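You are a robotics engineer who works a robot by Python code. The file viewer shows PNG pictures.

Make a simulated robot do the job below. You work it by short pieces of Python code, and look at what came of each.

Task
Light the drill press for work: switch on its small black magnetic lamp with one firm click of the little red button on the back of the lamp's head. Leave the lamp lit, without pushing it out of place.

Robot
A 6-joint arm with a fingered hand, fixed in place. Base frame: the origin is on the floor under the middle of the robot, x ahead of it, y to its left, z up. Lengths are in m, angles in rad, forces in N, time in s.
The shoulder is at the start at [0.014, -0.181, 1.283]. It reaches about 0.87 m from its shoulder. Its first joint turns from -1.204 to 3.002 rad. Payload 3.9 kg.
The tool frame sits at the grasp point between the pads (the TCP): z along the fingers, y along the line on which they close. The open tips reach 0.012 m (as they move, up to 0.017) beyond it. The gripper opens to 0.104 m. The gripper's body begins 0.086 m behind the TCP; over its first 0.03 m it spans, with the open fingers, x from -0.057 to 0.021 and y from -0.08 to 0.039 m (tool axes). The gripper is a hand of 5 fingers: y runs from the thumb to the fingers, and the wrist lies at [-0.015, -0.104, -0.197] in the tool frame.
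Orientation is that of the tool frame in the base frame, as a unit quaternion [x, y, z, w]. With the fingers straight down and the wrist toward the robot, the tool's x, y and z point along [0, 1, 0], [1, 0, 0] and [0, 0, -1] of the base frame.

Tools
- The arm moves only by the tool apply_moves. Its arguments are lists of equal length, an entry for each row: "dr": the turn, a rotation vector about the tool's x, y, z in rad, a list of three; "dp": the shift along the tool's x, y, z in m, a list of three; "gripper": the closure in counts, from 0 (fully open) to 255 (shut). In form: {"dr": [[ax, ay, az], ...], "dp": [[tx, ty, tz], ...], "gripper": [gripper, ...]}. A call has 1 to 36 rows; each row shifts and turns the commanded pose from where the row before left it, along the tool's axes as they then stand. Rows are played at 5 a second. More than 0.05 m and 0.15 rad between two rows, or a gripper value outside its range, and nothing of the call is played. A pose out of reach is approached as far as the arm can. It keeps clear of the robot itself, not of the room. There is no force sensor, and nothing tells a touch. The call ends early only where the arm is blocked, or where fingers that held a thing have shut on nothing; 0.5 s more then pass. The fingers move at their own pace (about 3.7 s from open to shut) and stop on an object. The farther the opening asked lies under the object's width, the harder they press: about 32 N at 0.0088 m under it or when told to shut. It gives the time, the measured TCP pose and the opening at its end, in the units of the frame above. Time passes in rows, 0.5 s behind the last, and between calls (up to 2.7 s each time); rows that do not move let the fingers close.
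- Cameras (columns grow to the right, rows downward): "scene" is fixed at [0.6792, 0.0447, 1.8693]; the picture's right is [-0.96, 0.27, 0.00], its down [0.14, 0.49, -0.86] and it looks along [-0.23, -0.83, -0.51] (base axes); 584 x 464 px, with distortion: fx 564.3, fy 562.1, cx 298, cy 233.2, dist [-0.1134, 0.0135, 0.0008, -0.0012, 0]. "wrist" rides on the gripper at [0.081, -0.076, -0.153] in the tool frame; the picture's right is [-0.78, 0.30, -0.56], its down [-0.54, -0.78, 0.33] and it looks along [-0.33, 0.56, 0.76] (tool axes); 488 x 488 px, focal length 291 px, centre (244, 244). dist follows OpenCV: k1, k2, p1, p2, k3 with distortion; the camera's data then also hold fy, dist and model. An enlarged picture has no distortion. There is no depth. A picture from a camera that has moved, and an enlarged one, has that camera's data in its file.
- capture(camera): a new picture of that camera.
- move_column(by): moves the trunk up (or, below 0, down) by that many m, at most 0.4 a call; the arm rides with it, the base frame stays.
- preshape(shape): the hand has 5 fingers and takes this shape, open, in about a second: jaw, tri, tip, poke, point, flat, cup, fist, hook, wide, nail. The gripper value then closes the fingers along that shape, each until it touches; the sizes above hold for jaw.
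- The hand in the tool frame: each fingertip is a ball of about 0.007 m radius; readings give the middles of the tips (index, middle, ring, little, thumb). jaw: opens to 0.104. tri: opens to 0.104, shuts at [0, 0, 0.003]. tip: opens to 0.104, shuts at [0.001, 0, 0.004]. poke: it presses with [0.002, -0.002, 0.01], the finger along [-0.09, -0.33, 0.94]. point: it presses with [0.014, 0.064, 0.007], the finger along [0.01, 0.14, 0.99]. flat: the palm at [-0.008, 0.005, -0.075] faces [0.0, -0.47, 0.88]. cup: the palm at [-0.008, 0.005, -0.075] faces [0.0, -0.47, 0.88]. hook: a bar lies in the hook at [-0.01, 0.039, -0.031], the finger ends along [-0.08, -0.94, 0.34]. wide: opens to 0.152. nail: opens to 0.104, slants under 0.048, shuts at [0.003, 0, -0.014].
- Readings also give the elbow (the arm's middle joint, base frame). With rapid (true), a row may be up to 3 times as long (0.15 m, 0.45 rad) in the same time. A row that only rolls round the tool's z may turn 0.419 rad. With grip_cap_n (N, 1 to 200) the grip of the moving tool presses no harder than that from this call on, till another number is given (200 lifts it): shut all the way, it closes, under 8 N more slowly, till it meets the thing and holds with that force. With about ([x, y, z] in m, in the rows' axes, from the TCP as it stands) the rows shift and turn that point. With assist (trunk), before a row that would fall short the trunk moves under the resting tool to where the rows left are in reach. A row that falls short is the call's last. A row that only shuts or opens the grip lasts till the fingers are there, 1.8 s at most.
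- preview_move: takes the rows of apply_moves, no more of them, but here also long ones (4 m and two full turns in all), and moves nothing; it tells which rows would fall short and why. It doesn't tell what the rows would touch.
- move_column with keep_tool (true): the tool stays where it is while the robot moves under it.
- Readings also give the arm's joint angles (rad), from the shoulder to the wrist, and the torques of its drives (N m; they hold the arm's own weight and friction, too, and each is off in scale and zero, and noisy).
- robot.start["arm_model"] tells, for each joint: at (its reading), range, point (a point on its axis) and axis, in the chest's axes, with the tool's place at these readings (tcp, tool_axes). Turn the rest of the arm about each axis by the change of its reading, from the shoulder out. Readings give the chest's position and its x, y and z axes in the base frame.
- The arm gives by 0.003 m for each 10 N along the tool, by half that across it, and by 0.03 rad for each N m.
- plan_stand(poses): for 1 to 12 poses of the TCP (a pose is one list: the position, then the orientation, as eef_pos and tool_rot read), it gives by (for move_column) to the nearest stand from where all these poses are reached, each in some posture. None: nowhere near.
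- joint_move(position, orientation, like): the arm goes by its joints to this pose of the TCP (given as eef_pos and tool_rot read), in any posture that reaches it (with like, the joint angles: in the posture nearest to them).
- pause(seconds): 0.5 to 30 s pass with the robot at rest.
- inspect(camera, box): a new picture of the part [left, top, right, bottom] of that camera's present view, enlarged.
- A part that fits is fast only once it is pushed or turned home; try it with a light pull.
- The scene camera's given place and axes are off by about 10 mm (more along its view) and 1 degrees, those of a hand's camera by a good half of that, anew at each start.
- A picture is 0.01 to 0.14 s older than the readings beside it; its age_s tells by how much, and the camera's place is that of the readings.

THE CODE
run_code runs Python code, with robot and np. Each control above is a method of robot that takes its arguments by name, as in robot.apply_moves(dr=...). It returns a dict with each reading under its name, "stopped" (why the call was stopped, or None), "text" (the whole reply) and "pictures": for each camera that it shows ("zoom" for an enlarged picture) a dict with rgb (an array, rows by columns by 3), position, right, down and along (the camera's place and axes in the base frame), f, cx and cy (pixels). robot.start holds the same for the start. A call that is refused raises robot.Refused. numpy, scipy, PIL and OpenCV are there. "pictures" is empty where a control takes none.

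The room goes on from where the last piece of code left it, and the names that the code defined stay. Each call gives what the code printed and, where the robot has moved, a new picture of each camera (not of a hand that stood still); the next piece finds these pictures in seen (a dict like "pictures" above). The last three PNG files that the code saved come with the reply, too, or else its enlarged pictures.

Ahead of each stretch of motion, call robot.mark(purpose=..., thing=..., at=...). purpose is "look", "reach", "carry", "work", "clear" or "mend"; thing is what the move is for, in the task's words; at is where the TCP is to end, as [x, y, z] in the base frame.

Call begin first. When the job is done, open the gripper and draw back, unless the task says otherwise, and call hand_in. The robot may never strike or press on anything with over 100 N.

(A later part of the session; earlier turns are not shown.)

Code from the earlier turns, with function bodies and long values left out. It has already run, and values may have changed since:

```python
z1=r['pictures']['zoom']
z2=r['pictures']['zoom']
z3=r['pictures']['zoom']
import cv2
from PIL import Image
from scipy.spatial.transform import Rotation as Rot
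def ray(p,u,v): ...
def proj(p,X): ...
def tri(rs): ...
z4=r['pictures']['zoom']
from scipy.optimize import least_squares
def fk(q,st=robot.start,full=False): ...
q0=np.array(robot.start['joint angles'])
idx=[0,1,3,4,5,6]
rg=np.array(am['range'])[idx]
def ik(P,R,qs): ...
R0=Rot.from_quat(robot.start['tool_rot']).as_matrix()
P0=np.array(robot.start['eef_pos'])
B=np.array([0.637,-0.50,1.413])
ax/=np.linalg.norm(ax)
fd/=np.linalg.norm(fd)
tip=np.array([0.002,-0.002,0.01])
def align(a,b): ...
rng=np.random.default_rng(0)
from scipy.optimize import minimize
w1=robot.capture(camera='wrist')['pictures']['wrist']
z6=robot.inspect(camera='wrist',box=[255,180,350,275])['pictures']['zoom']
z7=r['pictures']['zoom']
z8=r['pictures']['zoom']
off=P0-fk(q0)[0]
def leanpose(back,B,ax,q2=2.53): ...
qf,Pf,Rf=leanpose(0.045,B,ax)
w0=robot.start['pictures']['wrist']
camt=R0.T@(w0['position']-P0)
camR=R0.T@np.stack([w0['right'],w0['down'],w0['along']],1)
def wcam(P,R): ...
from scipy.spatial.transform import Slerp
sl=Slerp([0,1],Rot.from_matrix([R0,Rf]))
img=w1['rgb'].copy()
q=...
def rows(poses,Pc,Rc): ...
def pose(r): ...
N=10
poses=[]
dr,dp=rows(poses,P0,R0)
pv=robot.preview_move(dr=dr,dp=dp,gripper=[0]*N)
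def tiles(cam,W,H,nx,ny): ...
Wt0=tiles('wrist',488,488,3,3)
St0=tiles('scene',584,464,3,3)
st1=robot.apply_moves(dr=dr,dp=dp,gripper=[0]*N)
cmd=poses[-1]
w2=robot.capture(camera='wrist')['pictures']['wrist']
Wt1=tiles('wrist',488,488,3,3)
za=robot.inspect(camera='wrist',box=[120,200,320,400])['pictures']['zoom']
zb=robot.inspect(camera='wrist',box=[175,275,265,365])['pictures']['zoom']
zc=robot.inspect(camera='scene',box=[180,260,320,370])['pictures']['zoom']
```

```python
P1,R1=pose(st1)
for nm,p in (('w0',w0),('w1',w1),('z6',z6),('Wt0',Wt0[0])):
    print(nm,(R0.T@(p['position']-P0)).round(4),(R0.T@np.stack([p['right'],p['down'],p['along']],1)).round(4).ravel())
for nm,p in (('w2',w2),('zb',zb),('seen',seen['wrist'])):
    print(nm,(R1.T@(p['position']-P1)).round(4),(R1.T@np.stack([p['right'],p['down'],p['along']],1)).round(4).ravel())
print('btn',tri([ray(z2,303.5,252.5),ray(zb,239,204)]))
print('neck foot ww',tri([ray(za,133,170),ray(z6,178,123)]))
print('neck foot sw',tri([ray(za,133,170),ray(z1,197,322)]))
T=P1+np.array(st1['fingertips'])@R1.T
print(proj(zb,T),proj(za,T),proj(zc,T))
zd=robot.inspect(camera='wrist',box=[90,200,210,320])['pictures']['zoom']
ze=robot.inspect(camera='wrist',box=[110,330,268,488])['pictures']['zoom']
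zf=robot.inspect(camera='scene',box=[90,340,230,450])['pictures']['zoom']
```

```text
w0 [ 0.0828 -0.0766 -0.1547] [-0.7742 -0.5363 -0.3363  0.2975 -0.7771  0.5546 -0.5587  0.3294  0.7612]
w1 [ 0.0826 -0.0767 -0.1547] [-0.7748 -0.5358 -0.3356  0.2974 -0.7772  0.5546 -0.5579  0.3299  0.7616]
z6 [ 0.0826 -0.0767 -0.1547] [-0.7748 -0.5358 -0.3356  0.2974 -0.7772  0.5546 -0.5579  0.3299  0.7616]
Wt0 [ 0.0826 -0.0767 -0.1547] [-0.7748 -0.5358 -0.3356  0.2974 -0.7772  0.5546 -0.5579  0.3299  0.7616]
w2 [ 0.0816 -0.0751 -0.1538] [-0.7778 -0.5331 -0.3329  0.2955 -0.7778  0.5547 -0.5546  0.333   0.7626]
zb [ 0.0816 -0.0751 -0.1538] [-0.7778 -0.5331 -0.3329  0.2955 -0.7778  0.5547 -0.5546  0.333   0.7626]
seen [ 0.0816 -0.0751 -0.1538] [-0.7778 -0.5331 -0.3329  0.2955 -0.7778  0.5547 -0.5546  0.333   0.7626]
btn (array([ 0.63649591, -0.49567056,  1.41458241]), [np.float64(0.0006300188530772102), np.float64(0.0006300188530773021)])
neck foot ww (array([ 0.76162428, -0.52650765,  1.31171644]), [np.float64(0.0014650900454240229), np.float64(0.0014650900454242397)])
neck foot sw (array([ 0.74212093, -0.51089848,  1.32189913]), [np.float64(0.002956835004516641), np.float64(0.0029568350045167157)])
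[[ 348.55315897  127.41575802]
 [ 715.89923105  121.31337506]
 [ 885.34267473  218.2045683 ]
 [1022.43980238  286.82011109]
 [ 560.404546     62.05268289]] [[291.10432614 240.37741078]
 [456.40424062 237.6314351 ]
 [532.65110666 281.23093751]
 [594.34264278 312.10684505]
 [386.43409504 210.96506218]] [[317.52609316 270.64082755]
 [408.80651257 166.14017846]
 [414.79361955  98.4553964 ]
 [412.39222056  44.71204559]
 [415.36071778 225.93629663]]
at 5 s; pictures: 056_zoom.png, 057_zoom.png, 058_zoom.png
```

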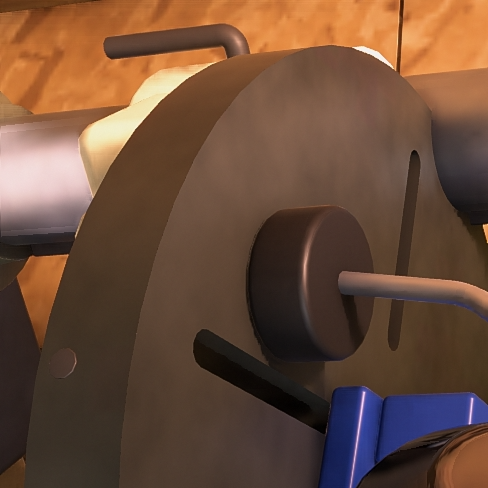

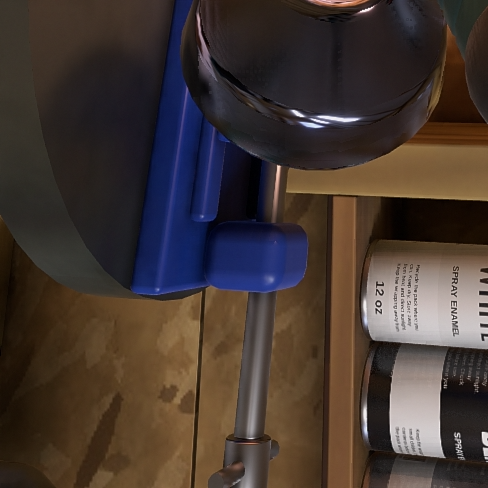

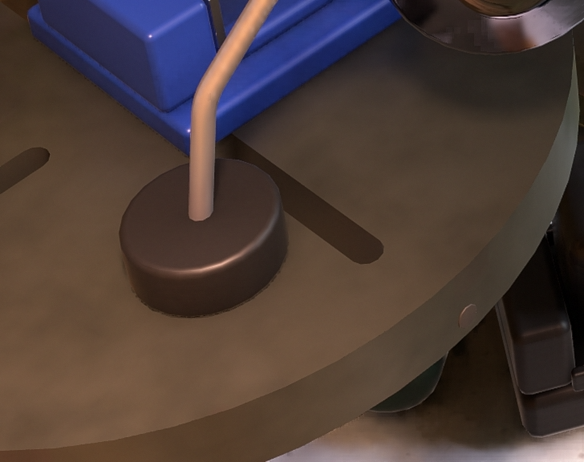

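```python
St1=tiles('scene',584,464,3,3)
sift=cv2.SIFT_create(contrastThreshold=0.02);asift=cv2.AffineFeature_create(sift,maxTilt=2)
def feats(ts):
    D=[];V=[]
    for t in ts:
        g=cv2.cvtColor(t['rgb'],cv2.COLOR_RGB2GRAY);k,d=asift.detectAndCompute(g,None)
        if d is None: continue
        uv=np.array([a.pt for a in k])+0.5
        V.append(np.stack([(uv[:,0]-t['cx'])/t['f'],(uv[:,1]-t['cy'])/t['f']],1));D.append(np.sqrt(d/(d.sum(1,keepdims=True)+1e-9)))
    return np.vstack(V),np.vstack(D).astype(np.float32)
F={'S':feats(St0),'W0':feats(Wt0),'W1':feats(Wt1)}
def cam(p):
    M=np.stack([p['right'],p['down'],p['along']],1);return np.array(p['position']),Rot.from_matrix(M).as_matrix()
C={'S':cam(St0[0]),'W0':cam(Wt0[0]),'W1':cam(Wt1[0])}
def nray(c,xy):
    d=c[1]@np.r_[xy,1];return c[0],d/np.linalg.norm(d)
def match(a,b):
    m=cv2.FlannBasedMatcher(dict(algorithm=1,trees=4),dict(checks=96)).knnMatch(F[a][1],F[b][1],k=2);out=[];used=set()
    for x,y in m:
        if x.distance<0.72*y.distance:
            u=F[a][0][x.queryIdx];v=F[b][0][x.trainIdx];key=tuple((u*60).round().astype(int))
            if key in used: continue
            ra,rb=nray(C[a],u),nray(C[b],v);X,e=tri([ra,rb]);da=(X-ra[0])@ra[1];db=(X-rb[0])@rb[1]
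            if 0.2<da<3 and 0.2<db<3 and e[0]<0.008+0.012*da: out.append(({a:u,b:v},X));used.add(key)
    return out
M={}
for a,b in (('W0','W1'),('W1','S'),('W0','S')):
    M[a,b]=match(a,b);X=np.array([m[1] for m in M[a,b]]);print(a,b,len(X),X.min(0).round(2),X.max(0).round(2))
T0=P0+np.array(robot.start['fingertips'])@R0.T
print(proj(z3,T0).round(),proj(z4,T0).round(),proj(w0,T0).round(1),proj(robot.start['pictures']['scene'],T0).round(1))
def crop(p,box,k,name):
    im=Image.fromarray(p['rgb']).crop(box).resize(((box[2]-box[0])*k,(box[3]-box[1])*k),Image.BICUBIC);im.save(name)
crop(robot.start['pictures']['scene'],(310,240,460,330),6,'a.png');crop(w0,(185,340,265,420),8,'b.png');crop(z3,(100,150,340,330),3,'c.png')
```

```text
W0 W1 559 [ 0.66 -0.65  0.62] [ 1.54 -0.19  1.5 ]
W1 S 109 [ 0.57 -1.1   1.03] [ 0.83 -0.41  1.66]
W0 S 70 [ 0.28 -1.16  0.49] [ 0.81 -0.3   1.58]
[[134. 238.]
 [175. 276.]
 [230. 300.]
 [312. 312.]
 [  1. 698.]] [[  22.  245.]
 [ 101.  318.]
 [ 204.  363.]
 [ 361.  386.]
 [-229. 1116.]] [[259.4 227.8]
 [274.7 241.8]
 [294.7 250.7]
 [325.2 255.1]
 [210.4 397.3]] [[332.5 310.8]
 [327.7 302.5]
 [322.2 290.2]
 [320.4 268.8]
 [429.5 289. ]]
at 5 s; pictures: a.png, b.png, c.png
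```

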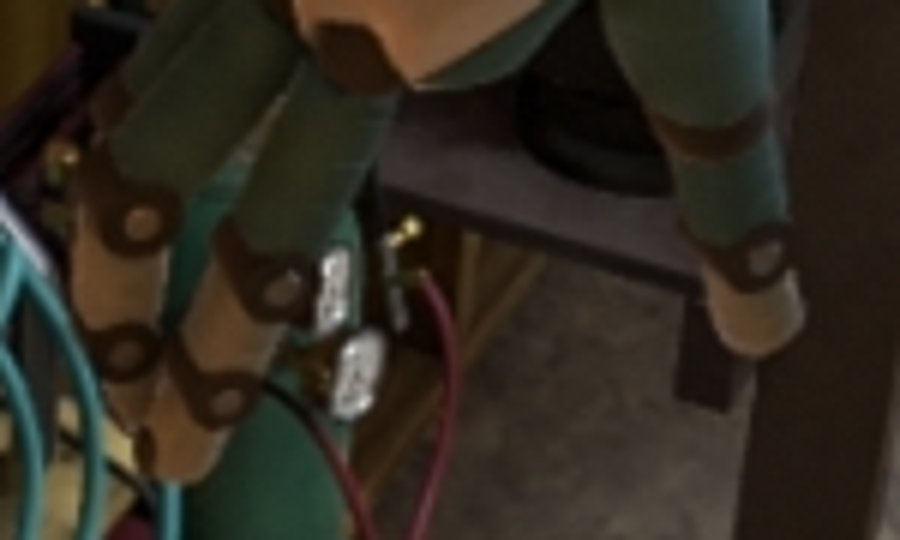

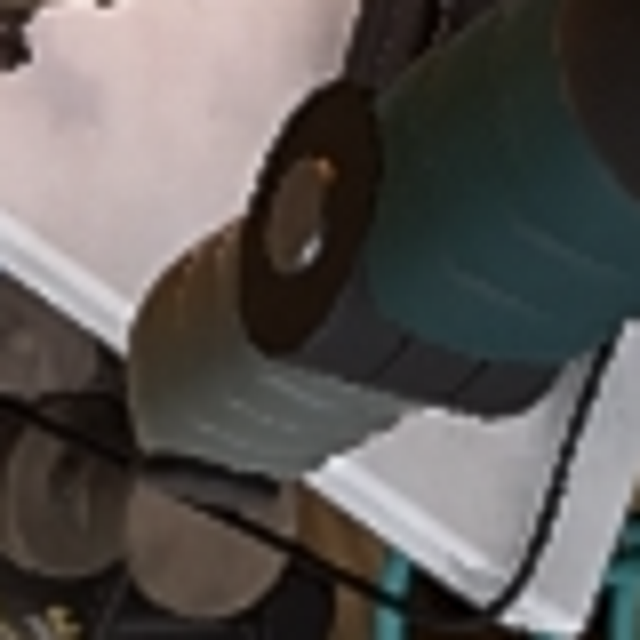

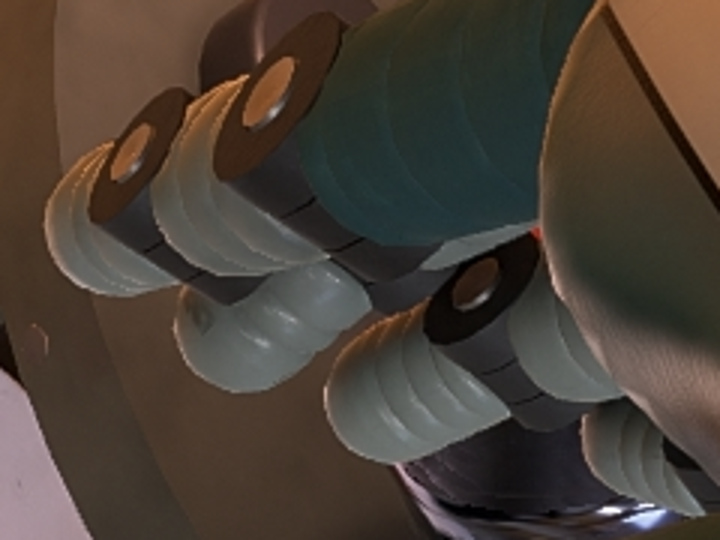

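```python
def nxy(p,u,v):
    o,d=ray(p,u,v);M_=cam(p)[1];c=M_.T@d;return c[:2]/c[2]
s0=robot.start['pictures']['scene']
camt_n=np.array([0.0815,-0.076,-0.1535]);camR_n=Rot.from_matrix([camR,R1.T@cam(w2)[1]]).mean().as_matrix()
man={'btn':{'S':nxy(z2,303.5,252.5),'W1':nxy(zb,239,204)},
 'foot':{'S':nxy(zf,201,213),'W1':nxy(zd,343,283),'W0':nxy(z6,178,123)},
 'plug':{'S':nxy(zf,468,316),'W1':nxy(zd,63,363),'W0':nxy(z7,209,71)},
 'pip':{'S':nxy(s0,357.2,288.3),'W0':nxy(z4,127,138)},
 'dip':{'S':nxy(s0,347.7,307.2),'W0':nxy(z4,42,175)},
 'tip':{'S':nxy(s0,437.5,282.8),'W0':nxy(w0,221.9,366.5)},
 'tip2':{'S':nxy(z8,344,265),'W0':nxy(z7,150,248)}}
ft=np.array([[0.006,0.059,0.003],[-0.011,0.059,0.004],[-0.028,0.0595,0],[-0.043,0.057,-0.019],[0,-0.0595,0.002]])
toolobs=[(ft[0],nxy(z3,137.3,226)),(ft[1],nxy(z3,180,259)),(ft[2],nxy(z3,230.7,282)),(ft[3],nxy(z3,315,298)),(ft[4],nxy(w0,213,387)),(np.array(st1['fingertips'][0]),nxy(zb,362,86))]
sceneobs=[('W0',ft[0],nxy(s0,340,314)),('W0',ft[4],nxy(s0,436,292.5))]
TP={'W0':(P0,R0),'W1':(P1,R1)}
def cams(x):
    out={'S':(C['S'][0]+x[:3],Rot.from_rotvec(x[3:6]).as_matrix()@C['S'][1])};tp={}
    ct=camt_n+x[6:9];cR=Rot.from_rotvec(x[9:12]).as_matrix()@camR_n
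    for i,(k,(P,R)) in enumerate(TP.items()):
        y=x[12+6*i:18+6*i];P=P+y[:3];R=Rot.from_rotvec(y[3:]).as_matrix()@R;tp[k]=(P,R);out[k]=(P+R@ct,R@cR)
    return out,tp,ct,cR
def pj(c,X):
    v=(X-c[0])@c[1];return v[...,:2]/v[...,2:]
def epi(ca,cb,U,V):
    da=np.c_[U,np.ones(len(U))]@ca[1].T;db=np.c_[V,np.ones(len(V))]@cb[1].T
    da/=np.linalg.norm(da,axis=1)[:,None];db/=np.linalg.norm(db,axis=1)[:,None];t=cb[0]-ca[0]
    na=np.cross(t,da);nb=np.cross(t,db)
    return (na*db).sum(1)/np.sqrt((na**2).sum(1)+(nb**2).sum(1))
def solve(verbose=True):
    UV={k:(np.array([m[0][k[0]] for m in v]),np.array([m[0][k[1]] for m in v])) for k,v in M.items()}
    def res(x,sg):
        c,tp,ct,cR=cams(x);r=[x[:3]/0.01,x[3:6]/0.015,x[6:9]/0.005,x[9:12]/0.009]
        for i in range(len(TP)): r+=[x[12+6*i:15+6*i]/0.0008,x[15+6*i:18+6*i]/0.003]
        for k,o in man.items():
            X,_=tri([nray(c[a],u) for a,u in o.items()])
            for a,u in o.items(): r.append((pj(c[a],X)-u)/(0.0012 if a=='S' else 0.002))
        for X,u in toolobs: r.append((pj((ct,cR),X)-u)/0.007)
        for k,X,u in sceneobs: r.append((pj(c['S'],tp[k][0]+tp[k][1]@X)-u)/0.003)
        for k,(U,V) in UV.items():
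            e=epi(c[k[0]],c[k[1]],U,V)/sg;r.append(np.sign(e)*np.sqrt(np.log1p(e*e))*min(1,np.sqrt(100/len(e))))
        return np.concatenate(r)
    x=np.zeros(12+6*len(TP))
    for sg in (0.01,0.004,0.0012):
        s=least_squares(res,x,args=(sg,),x_scale=0.005);x=s.x
    c,tp,ct,cR=cams(x)
    if verbose:
        print(x.reshape(-1,3).round(4))
        for k,(U,V) in UV.items(): e=np.abs(epi(c[k[0]],c[k[1]],U,V));print(k,np.median(e).round(5),(e<0.002).sum(),len(e))
        for k,o in man.items():
            X,e=tri([nray(c[a],u) for a,u in o.items()]);print(k,X.round(4),np.round(e,4))
        print([((pj((ct,cR),X)-u)*200).round(1) for X,u in toolobs])
    cov=np.linalg.inv(s.jac.T@s.jac);Z=[];last=list(TP)[-1]
    for xx in rng.multivariate_normal(x,cov,200):
        c_,tp_,_,_=cams(xx);X,_=tri([nray(c_[a],u) for a,u in man['btn'].items()]);Z.append(tp_[last][1].T@(X-tp_[last][0]))
    print('btn in tool',np.mean(Z,0).round(4),np.std(Z,0).round(4))
    return c,tp,ct,cR
cc,tp,ct,cR=solve()
```

```text
[[ 0.0027  0.006   0.0067]
 [-0.0065 -0.0076  0.0097]
 [ 0.0011 -0.0051 -0.0028]
 [ 0.0044  0.0022  0.0019]
 [ 0.0003  0.0001 -0.0001]
 [-0.0013 -0.0004  0.0006]
 [-0.0004 -0.0001  0.0001]
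 [ 0.0016  0.0007 -0.0005]]
('W0', 'W1') 0.00043 535 559
('W1', 'S') 0.00032 94 109
('W0', 'S') 0.00066 49 70
btn [ 0.6468 -0.5133  1.4065] [0.0003 0.0003]
foot [ 0.7574 -0.5288  1.3087] [0.0001 0.0001 0.0001]
plug [ 0.675  -0.4991  1.2655] [0.0001 0.     0.0001]
pip [ 0.5024 -0.3888  1.5308] [0.0001 0.0001]
dip [ 0.5112 -0.3908  1.5068] [0.0002 0.0002]
tip [ 0.4052 -0.3945  1.5144] [0. 0.]
tip2 [ 0.4459 -0.3823  1.5226] [0. 0.]
[array([ 0.2, -0.2]), array([ 0., -0.]), array([0.2, 0.5]), array([-0.2, -0.2]), array([0.1, 0.3]), array([-0.1, -0.2])]
btn in tool [-0.0287  0.0152  0.0952] [0.0013 0.001  0.002 ]
at 5 s; pictures: none, as the robot has not moved
```

```python
def fix(p,c):
    q=dict(p);q['position']=c[0];q['right'],q['down'],q['along']=c[1].T;return q
B,_=tri([nray(cc[a],u) for a,u in man['btn'].items()])
z2c,zac,zbc=fix(z2,cc['S']),fix(za,cc['W1']),fix(zb,cc['W1'])
n1=np.cross(ray(z2c,303.5,252.5)[1],ray(z2c,286.5,207)[1]);n2=np.cross(ray(zbc,239,204)[1],ray(zac,223.5,363)[1])
a=np.cross(n1,n2);a/=np.linalg.norm(a);a*=np.sign(a@ax);print(a)
def circ(c,a,r,n=60):
    u=np.cross(a,[0,0,1.]);u/=np.linalg.norm(u);v=np.cross(a,u);t=np.linspace(0,2*np.pi,n)
    return c+r*(np.outer(np.cos(t),u)+np.outer(np.sin(t),v))
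def overlay(p,cs,name,k=2):
    im=cv2.resize(p['rgb'],None,fx=k,fy=k,interpolation=cv2.INTER_CUBIC)
    for c in cs:
        for uv in proj(p,c): cv2.circle(im,(int(uv[0]*k),int(uv[1]*k)),1,(0,255,0),-1)
    Image.fromarray(im).save(name)
cs=[circ(B,a,0.007,30),circ(B+a*0.006,a,0.007,30),circ(B+a*0.007,a,0.021),circ(B+a*0.05,a,0.045),circ(B+a*0.068,a,0.045)]
overlay(z2c,cs,'a.png');overlay(zac,cs,'b.png');overlay(zbc,cs,'c.png')
```

```text
[ 0.01877643 -0.92953242 -0.36826204]
at 5 s; pictures: a.png, b.png, c.png
```

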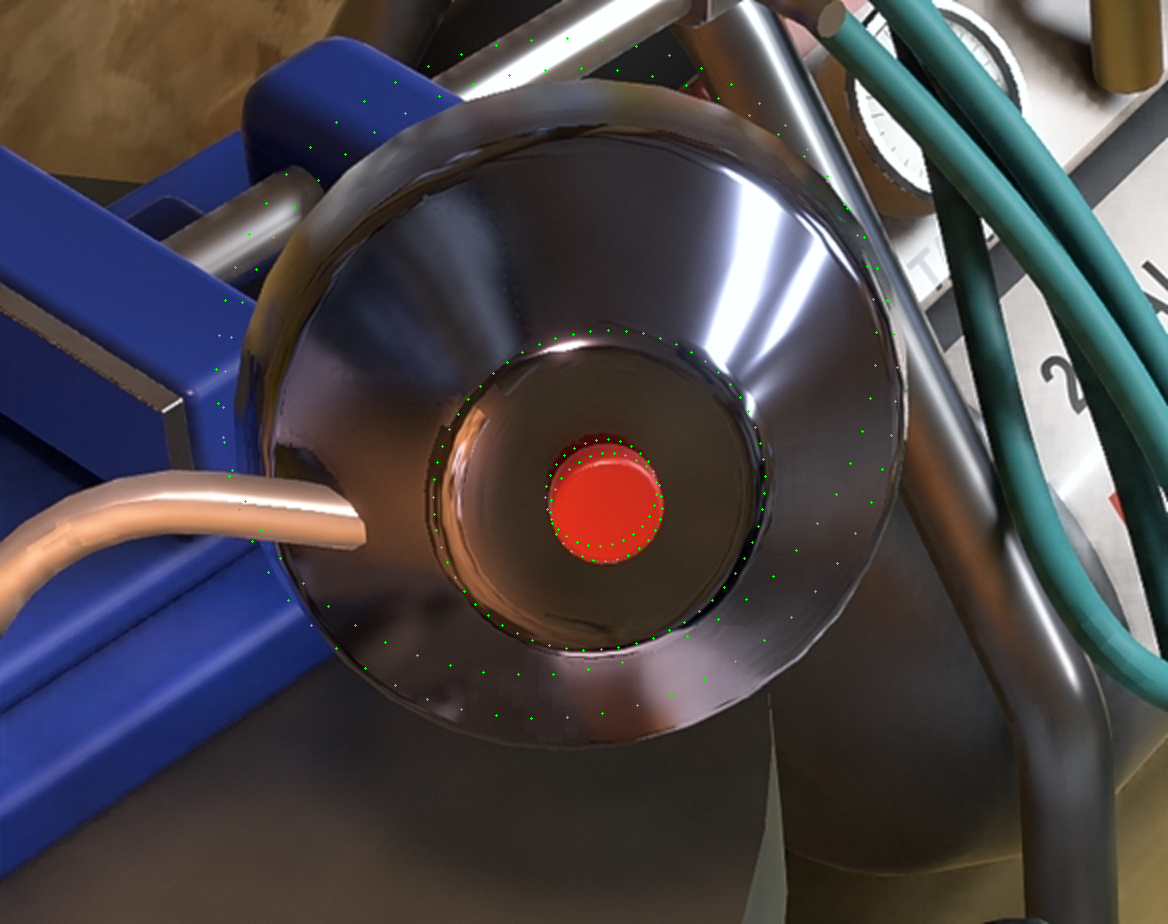

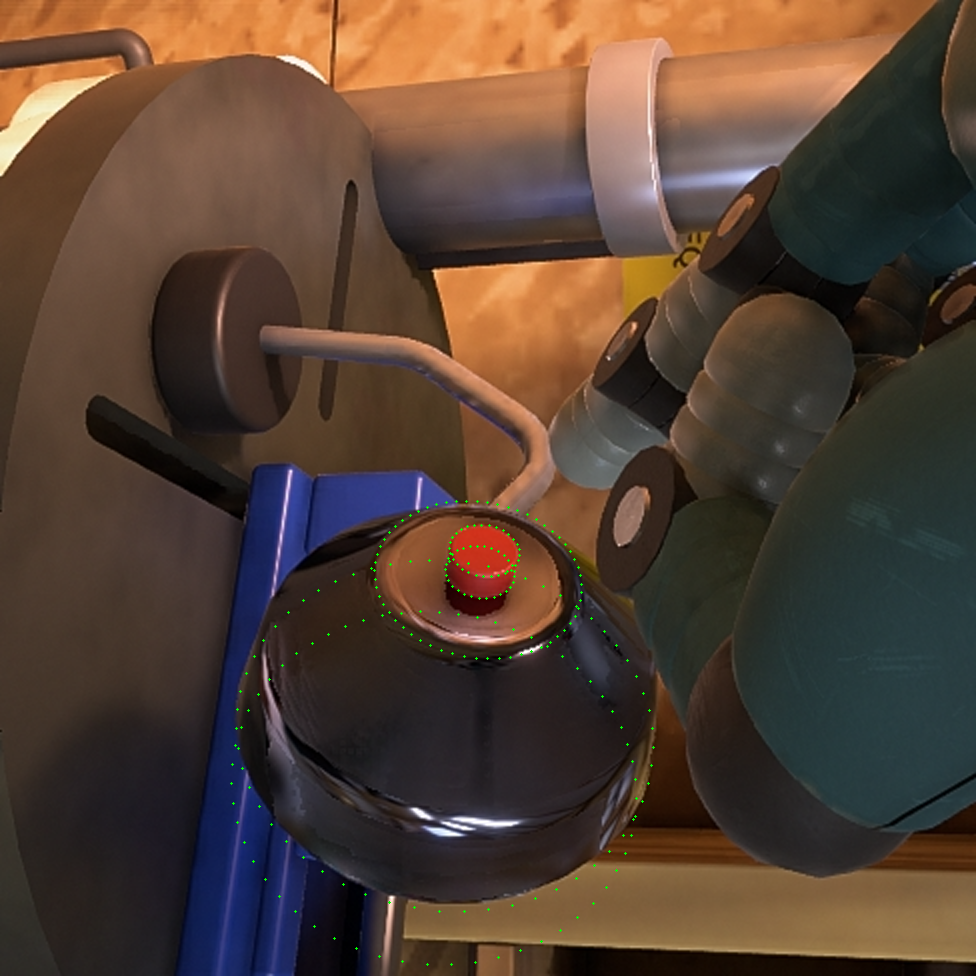

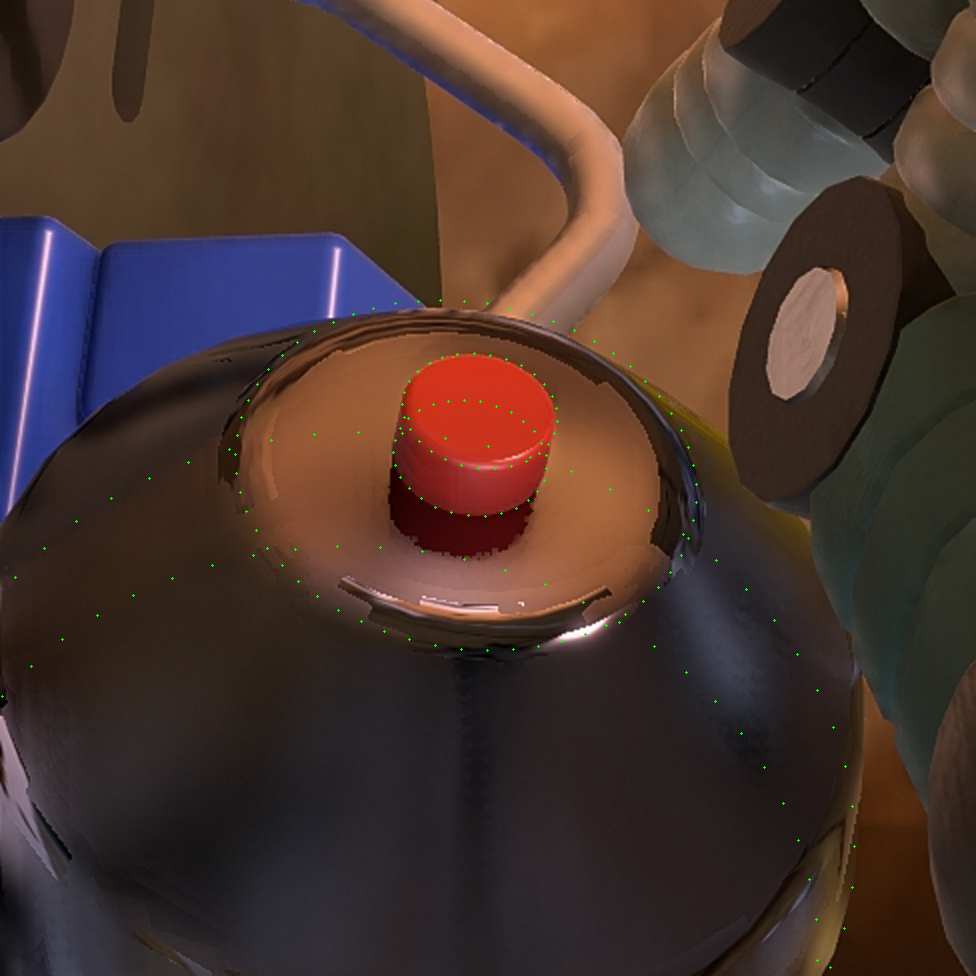

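```python
ax=a.copy();ball=np.array([0.0025,0.0005,0.003]);rb=0.007
tip=ball.copy()
off=P1-fk(np.array(st1['joint angles']))[0];print(off)
qf,_,Rf=leanpose(0.03,B,ax);print(qf.round(2),Rf.T@ax,np.degrees(np.arccos(Rf@fd@ax)))
Pc_=B-ax*rb-Rf@ball   # TCP at first touch
Ps=Pc_-ax*0.012
sl=Slerp([0,1],Rot.from_matrix([cmd[1],Rf]));N=8;poses=[];q=np.array(st1['joint angles'])
for k in range(1,N+1):
    u=k/N;u=3*u*u-2*u**3
    P=(1-u)**2*cmd[0]+2*u*(1-u)*(Ps-ax*0.022)+u*u*Ps;R=sl(u).as_matrix();poses.append((P,R))
    q,e=ik(P-off,R,q);print(P.round(4),q.round(2),round(e,4),proj(fix(w2,(P+R@ct,R@cR)),B).round())
dr,dp=rows(poses,*cmd)
print(np.linalg.norm(dr,axis=1).round(3),np.linalg.norm(dp,axis=1).round(3))
pv=robot.preview_move(dr=dr+[[0,0,0]],dp=dp+[(Rf.T@ax*0.02).tolist()],gripper=[0]*(N+1));print(pv['text'],Ps+ax*0.02+Rf@ball)
```

```text
[ 0.0014417  -0.00512226 -0.00230882]
[-0.41  2.53  0.    1.14 -0.66  0.26  2.1 ] [-0.11389881 -0.51351646  0.85048686] 11.797766999907694
[ 0.5945 -0.45    1.4502] [-0.26  2.54  0.    1.16 -0.57  0.53  2.32] 0.0 [[221. 314.]]
[ 0.6056 -0.4559  1.4444] [-0.29  2.54  0.    1.15 -0.56  0.5   2.28] 0.0 [[219. 317.]]
[ 0.619  -0.464   1.4371] [-0.34  2.54  0.    1.13 -0.55  0.45  2.23] 0.0 [[219. 320.]]
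[ 0.6309 -0.4729  1.4299] [-0.37  2.54  0.    1.11 -0.55  0.39  2.16] 0.0 [[219. 321.]]
[ 0.6392 -0.4813  1.4241] [-0.4   2.53  0.    1.11 -0.57  0.34  2.11] 0.0 [[221. 320.]]
[ 0.6434 -0.4883  1.42  ] [-0.41  2.52  0.    1.12 -0.59  0.3   2.07] 0.0 [[224. 316.]]
[ 0.6448 -0.4931  1.4178] [-0.42  2.51  0.    1.12 -0.62  0.27  2.05] 0.0 [[226. 312.]]
[ 0.6449 -0.4949  1.417 ] [-0.41  2.51  0.    1.13 -0.63  0.26  2.05] 0.0 [[227. 310.]]
[0.016 0.043 0.061 0.07  0.07  0.061 0.043 0.016] [0.006 0.014 0.017 0.017 0.013 0.009 0.005 0.002]
every row is in reach
fingertips at the last pose, as now bent (base frame): [[0.647, -0.513, 1.409], [0.62, -0.484, 1.442], [0.615, -0.488, 1.46], [0.612, -0.49, 1.473], [0.62, -0.481, 1.426]] [ 0.64679625 -0.51420032  1.40610074]
at 5 s; pictures: scene, wrist
```

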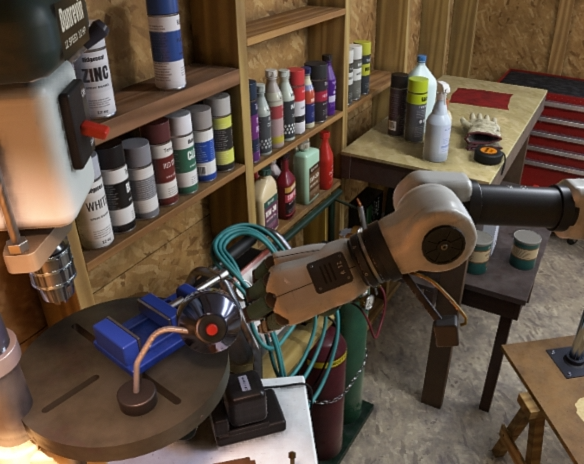

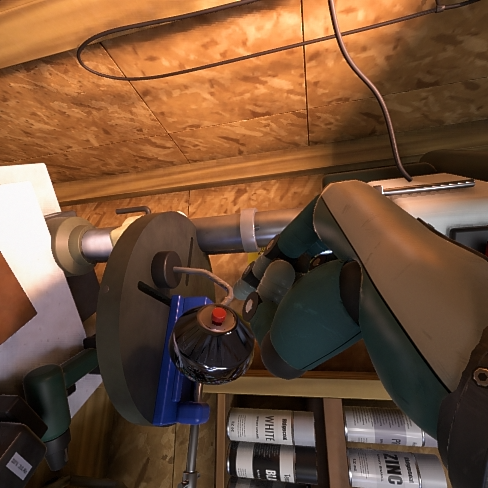

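```python
sl=Slerp([0,1],Rot.from_matrix([R1,Rf]));poses=[]
for k in range(1,N+1):
    u=k/N;u=3*u*u-2*u**3
    poses.append(((1-u)**2*P1+2*u*(1-u)*(Ps-ax*0.022)+u*u*Ps,sl(u).as_matrix()))
dr,dp=rows(poses,P1,R1)
sc_before=robot.capture(camera='scene')['pictures']['scene']
robot.mark(purpose='reach',thing="little red button on the back of the lamp's head",at=[float(v) for v in Ps.round(4)])
st2=robot.apply_moves(dr=dr,dp=dp,gripper=[0]*N);print(st2['text']);print(Ps,Rot.from_matrix(Rf).as_quat())
P2,R2=pose(st2)
w3=robot.capture(camera='wrist')['pictures']['wrist'];sc2=robot.capture(camera='scene')['pictures']['scene']
Wt2=tiles('wrist',488,488,3,3)
zg=robot.inspect(camera='wrist',box=[190,260,280,350])['pictures']['zoom']
zh=robot.inspect(camera='scene',box=[150,270,290,380])['pictures']['zoom']
c2=(P2+R2@ct,R2@cR)
overlay(fix(zg,c2),[circ(B,a,0.007,30),circ(B+a*0.006,a,0.007,30),np.array([P2+R2@ball+ax*t for t in np.arange(0,0.0201,0.002)])],'a.png')
overlay(fix(zh,cc['S']),[circ(B,a,0.007,30),circ(P2+R2@ball,a,0.007,12)],'b.png')
```

```text
time_s: 6.9
eef_pos: [0.646, -0.495, 1.4179]
tool_rot: [0.445, 0.739, -0.201, 0.464]
gripper_width: 0.0002
shape: poke
fingertips: [[0.0027, 0.0008, 0.0027], [-0.0089, -0.0032, -0.0476], [-0.0243, -0.007, -0.0555], [-0.0372, -0.0085, -0.0609], [0.0056, -0.0031, -0.0411]]
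joint angles: [-0.417, 2.508, 0.0, 1.121, -0.611, 0.262, 2.033]
joint torques: [13.18, 10.21, -0.24, -6.89, 1.05, -0.99, 0.06]
elbow: [0.1518, -0.3746, 1.5113]
joints allow a turn about the tool's z of: [0.0, -0.349]
trunk travel left (down, up): [-0.385, 0.072]
chest position: [-0.0242, -0.004, 1.2821]
chest axes: [[0.9999, 0.0001, -0.0159], [0.0, 1.0, 0.0036], [0.0159, -0.0036, 0.9999]]
[ 0.64489017 -0.49488648  1.41702046] [ 0.44388415  0.73661785 -0.20312005  0.46808467]
at 7 s; pictures: scene, wrist, a.png, b.png
```

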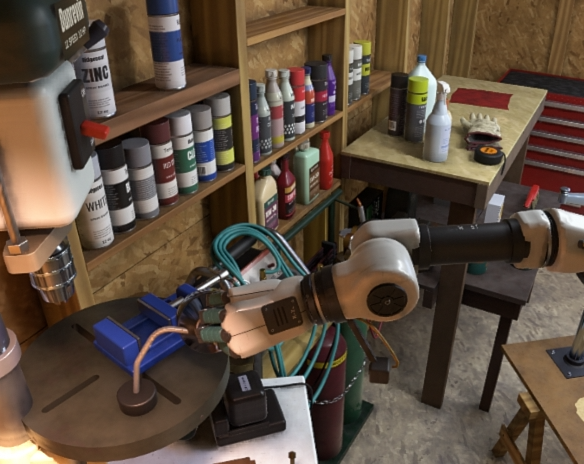

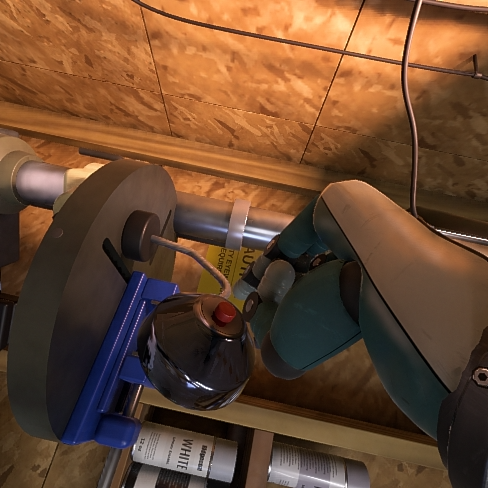

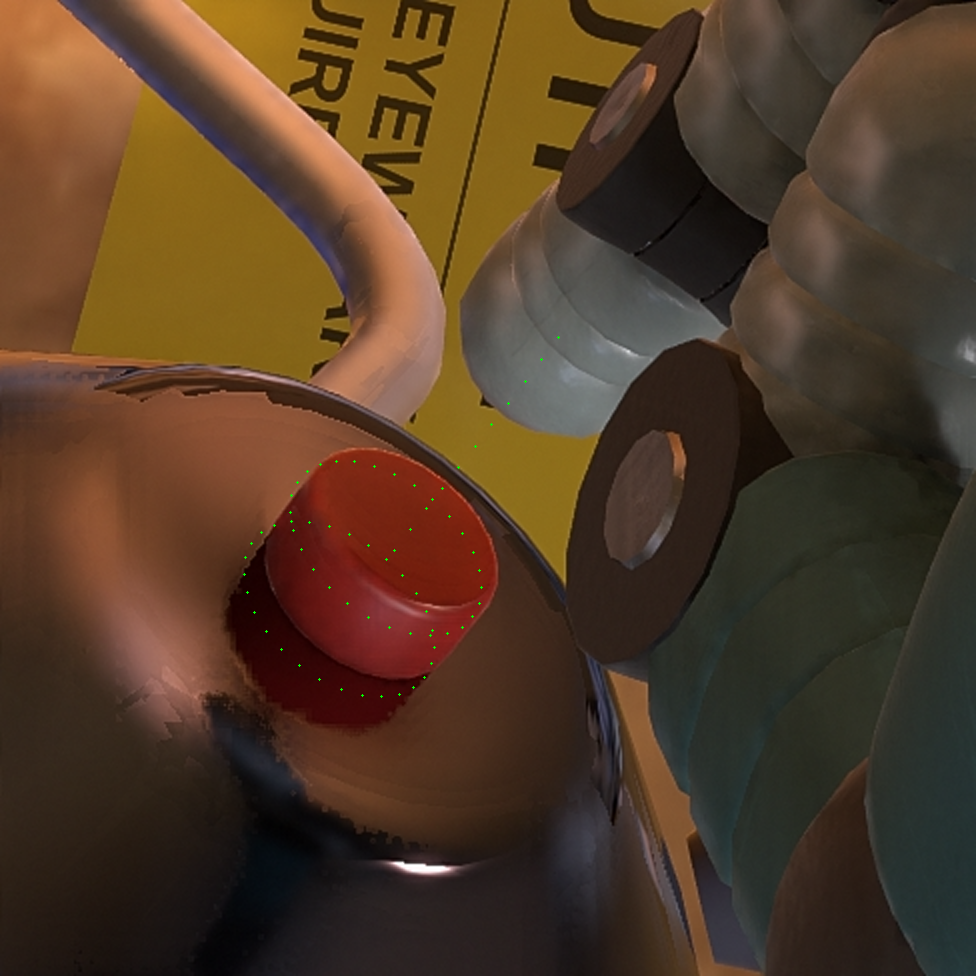

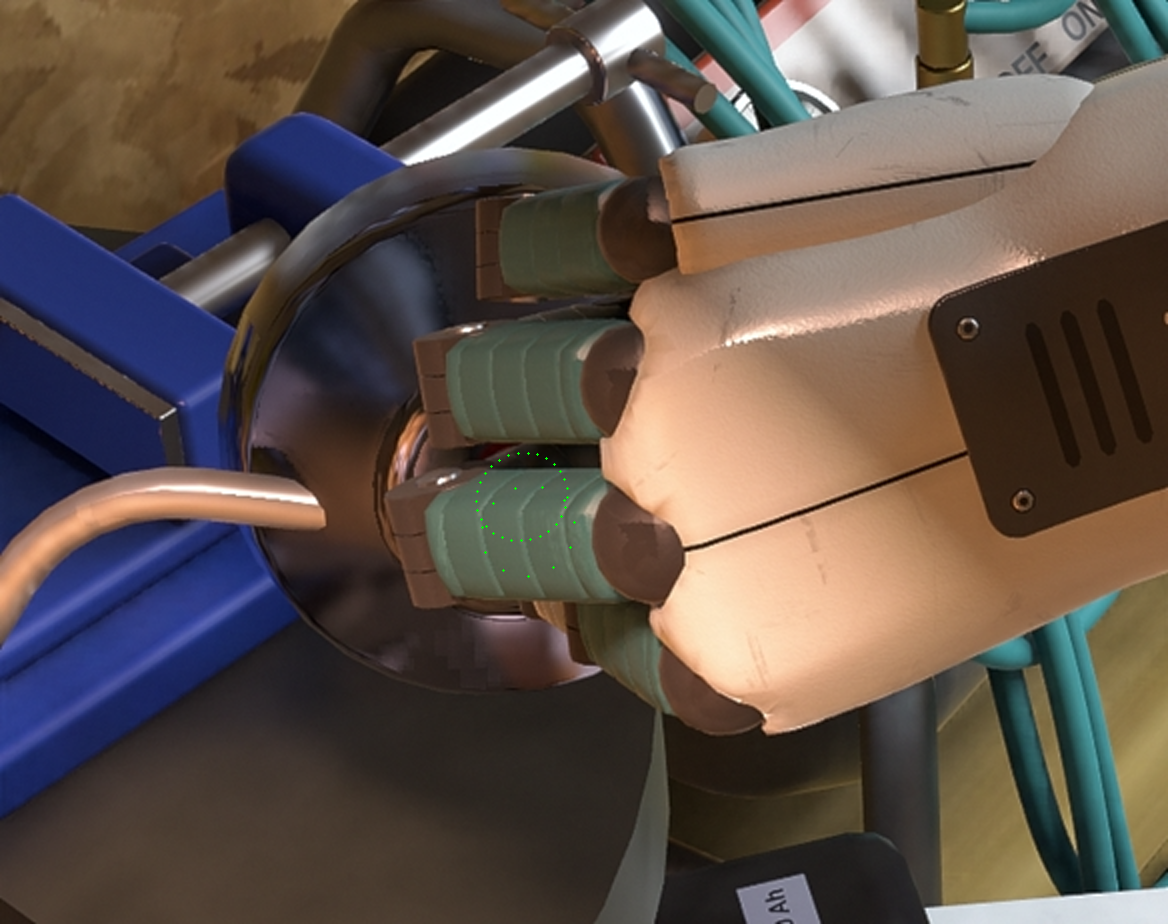

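```python
F['W2']=feats(Wt2);C['W2']=cam(Wt2[0]);TP['W2']=(P2,R2)
for a_,b_ in (('W1','W2'),('W2','S'),('W0','W2')): M[a_,b_]=[m for m in match(a_,b_) if np.linalg.norm(m[0][a_]-m[0][b_])>0.01]
man['btn']['W2']=nxy(zg,202,263.5)
cc,tp,ct,cR=solve()
B,_=tri([nray(cc[k],u) for k,u in man['btn'].items()])
Bt=tp['W2'][1].T@(B-tp['W2'][0]);at_=tp['W2'][1].T@ax
d=Bt-ball;print('gap',d@at_-rb,'lateral',d-(d@at_)*at_)
overlay(fix(zg,cc['W2']),[circ(B,a,0.007,30),circ(B+a*0.006,a,0.007,30),np.array([tp['W2'][0]+tp['W2'][1]@ball+ax*t for t in np.arange(0,0.0201,0.002)]),circ(tp['W2'][0]+tp['W2'][1]@ball,ray(fix(zg,cc['W2']),280,168)[1],0.007,30)],'a.png')
```

```text
[[ 0.0009  0.0066  0.0066]
 [-0.0068 -0.0084  0.0123]
 [ 0.0013 -0.0054 -0.0027]
 [ 0.0036  0.0013  0.0008]
 [ 0.0004  0.0002 -0.    ]
 [-0.001  -0.0003  0.0009]
 [ 0.0002  0.0001  0.0002]
 [ 0.0021  0.0011 -0.0001]
 [-0.0006 -0.0003 -0.0002]
 [-0.0007 -0.001  -0.0001]]
('W0', 'W1') 0.00041 534 559
('W1', 'S') 0.00036 94 109
('W0', 'S') 0.00079 49 70
('W1', 'W2') 0.00028 769 843
('W2', 'S') 0.00046 58 67
('W0', 'W2') 0.00047 410 436
btn [ 0.6468 -0.5124  1.4069] [0.0003 0.0004 0.0001]
foot [ 0.7576 -0.5281  1.3091] [0.0001 0.0001 0.0001]
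plug [ 0.6752 -0.4985  1.2659] [0. 0. 0.]
pip [ 0.5021 -0.3884  1.5311] [0.0001 0.0001]
dip [ 0.511  -0.3904  1.507 ] [0.0002 0.0002]
tip [ 0.4051 -0.3942  1.5147] [0.0001 0.0001]
tip2 [ 0.4457 -0.382   1.5229] [0. 0.]
[array([ 0.3, -0.1]), array([0.1, 0.1]), array([0.2, 0.6]), array([-0.2, -0.1]), array([0.2, 0.2]), array([ 0. , -0.2])]
btn in tool [ 0.001  -0.0089  0.0181] [0.0009 0.0008 0.0013]
gap 0.010863280820068225 lateral [ 7.54065584e-04 -3.37087608e-04 -9.52756096e-05]
at 7 s; pictures: a.png
```

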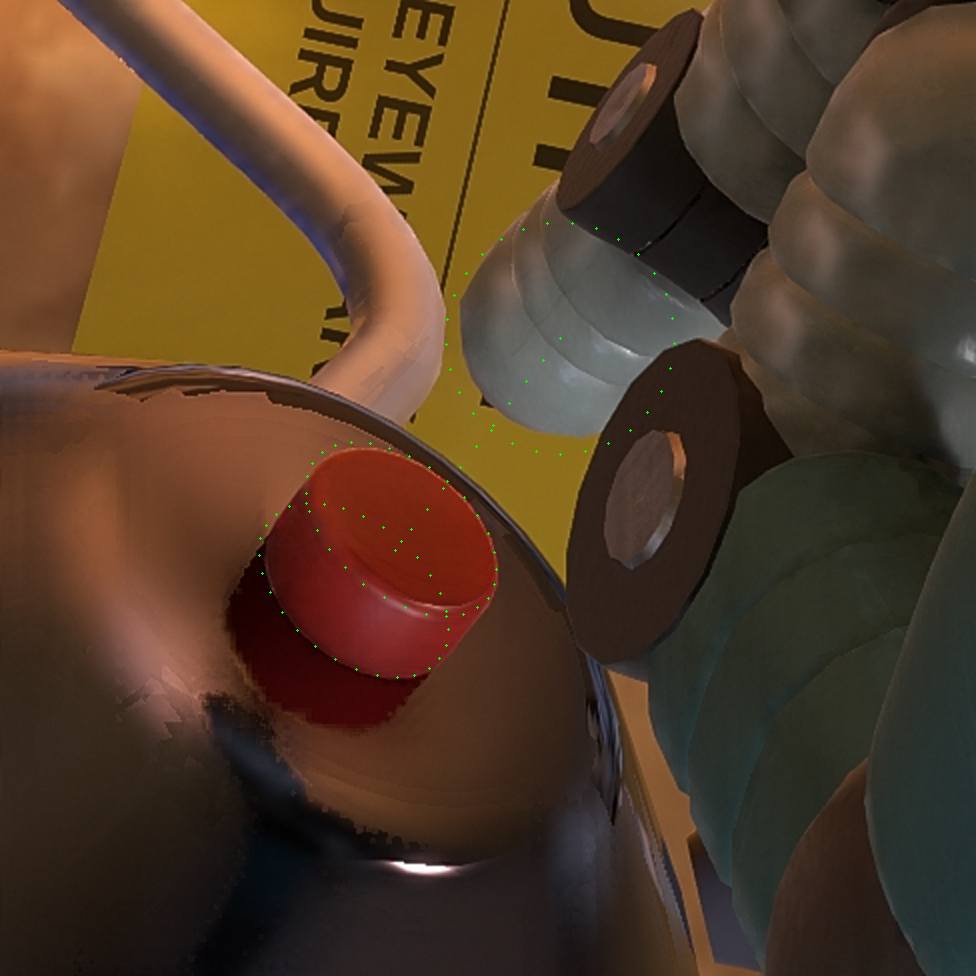

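```python
lat=d-(d@at_)*at_
steps=[0.004,0.004,0.003,0.002,0.0015,0.001]
dp=[(at_*s+(lat/2 if i<2 else 0)).tolist() for i,s in enumerate(steps)]
robot.mark(purpose='work',thing="little red button on the back of the lamp's head",at=[float(v) for v in (P2+R2@np.sum(dp,0)).round(4)])
st3=robot.apply_moves(dr=[[0,0,0]]*len(dp),dp=dp,gripper=[0]*len(dp));print(st3['text'])
P3,R3=pose(st3);print('moved',(P3-P2)@ax,R2.T@(P3-P2)-np.sum(dp,0))
w4=robot.capture(camera='wrist')['pictures']['wrist']
zi=robot.inspect(camera='wrist',box=[190,260,280,350])['pictures']['zoom']
zj=robot.inspect(camera='scene',box=[80,250,280,450])['pictures']['zoom']
```

```text
time_s: 8.3
eef_pos: [0.6442, -0.5069, 1.4128]
tool_rot: [0.444, 0.735, -0.203, 0.47]
gripper_width: 0.0002
shape: poke
fingertips: [[0.0027, 0.0008, 0.0027], [-0.0089, -0.0032, -0.0476], [-0.0243, -0.007, -0.0555], [-0.0372, -0.0085, -0.0609], [0.0056, -0.0031, -0.0411]]
joint angles: [-0.428, 2.48, 0.0, 1.115, -0.592, 0.243, 1.984]
joint torques: [12.41, 9.55, -0.26, -6.85, 0.94, -0.75, 0.03]
elbow: [0.1524, -0.3842, 1.5047]
joints allow a turn about the tool's z of: [0.0, -0.524]
trunk travel left (down, up): [-0.385, 0.072]
chest position: [-0.0243, -0.0035, 1.2821]
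chest axes: [[0.9999, 0.0002, -0.0158], [-0.0001, 1.0, 0.0032], [0.0158, -0.0032, 0.9999]]
moved 0.012905774608149866 [ 2.52464005e-04 -4.39709960e-05 -3.04303763e-03]
at 8 s; pictures: scene, wrist, 088_zoom.png, 089_zoom.png
```

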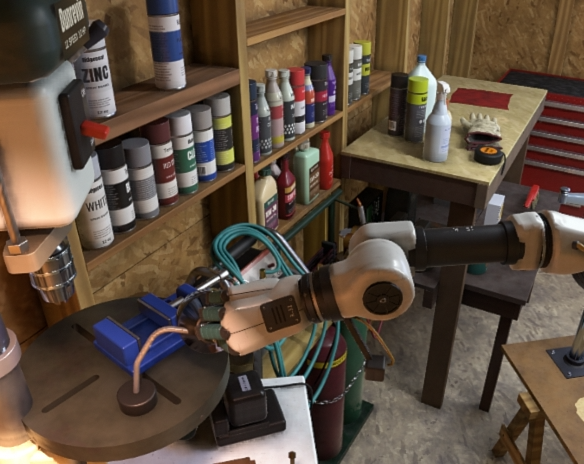

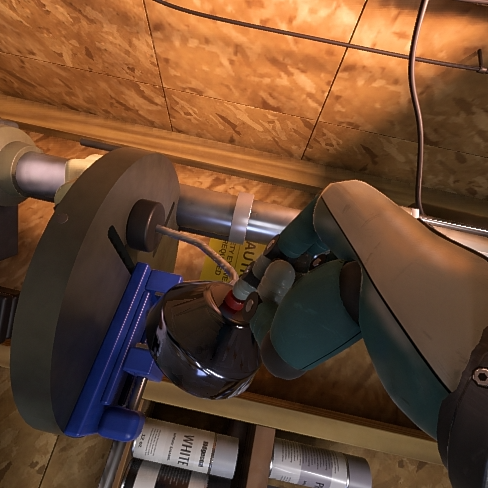

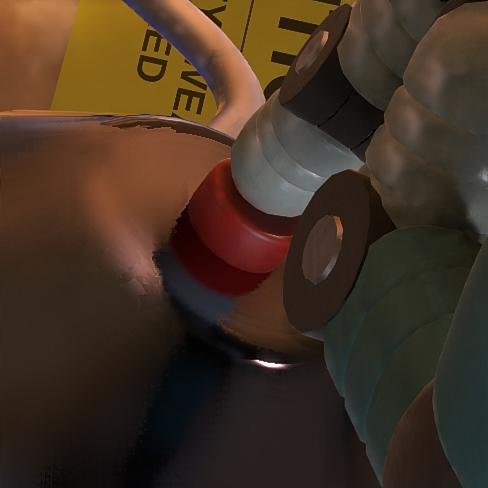

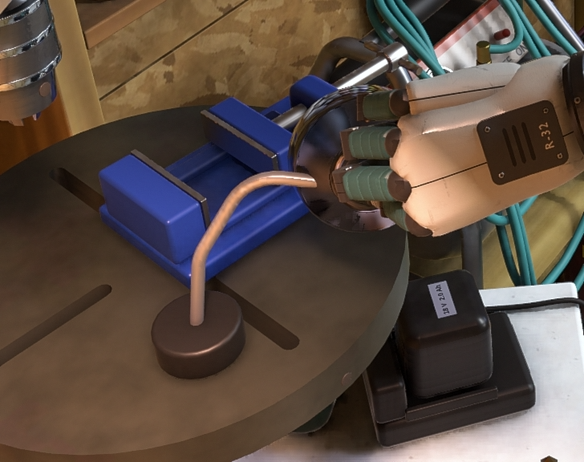

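```python
def shift(p,q,box):
    g=[cv2.cvtColor(x['rgb'][box[1]:box[3],box[0]:box[2]],cv2.COLOR_RGB2GRAY).astype(np.float32) for x in (p,q)]
    return np.round(cv2.phaseCorrelate(g[0],g[1],cv2.createHanningWindow(g[0].shape[::-1],cv2.CV_32F))[0],2)
dp=[(at_*0.0015).tolist()]*2
robot.mark(purpose='work',thing="little red button on the back of the lamp's head",at=[float(v) for v in (P3+ax*0.003).round(4)])
st4=robot.apply_moves(dr=[[0,0,0]]*len(dp),dp=dp,gripper=[0]*len(dp));print(st4['text'])
P4,R4=pose(st4);print('moved',(P4-P2)@ax)
zk=robot.inspect(camera='wrist',box=[190,260,280,350])['pictures']['zoom']
zl=robot.inspect(camera='scene',box=[80,250,280,450])['pictures']['zoom']
for z in (zj,zl): print('neck',shift(z1,z,(235,160,320,205)),'base',shift(z1,z,(140,285,255,385)))
```

```text
time_s: 8.9
eef_pos: [0.6451, -0.5103, 1.4109]
tool_rot: [0.444, 0.735, -0.203, 0.47]
gripper_width: 0.0002
shape: poke
fingertips: [[0.0027, 0.0008, 0.0027], [-0.0089, -0.0032, -0.0476], [-0.0243, -0.007, -0.0555], [-0.0372, -0.0085, -0.0609], [0.0056, -0.0031, -0.0411]]
joint angles: [-0.431, 2.473, 0.0, 1.114, -0.578, 0.241, 1.965]
joint torques: [12.3, 8.89, -0.3, -6.97, 0.75, -0.67, -0.01]
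elbow: [0.1566, -0.3851, 1.5034]
joints allow a turn about the tool's z of: [0.0, -0.524]
trunk travel left (down, up): [-0.385, 0.072]
chest position: [-0.0259, -0.0033, 1.2828]
chest axes: [[0.9999, 0.0002, -0.0156], [-0.0001, 1.0, 0.0026], [0.0156, -0.0026, 0.9999]]
moved 0.01678278148908233
neck [-0.02  0.52] base [-0.05 -0.05]
neck [-0.3   0.54] base [ 0.01 -0.06]
at 9 s; pictures: scene, wrist, 092_zoom.png, 093_zoom.png
```

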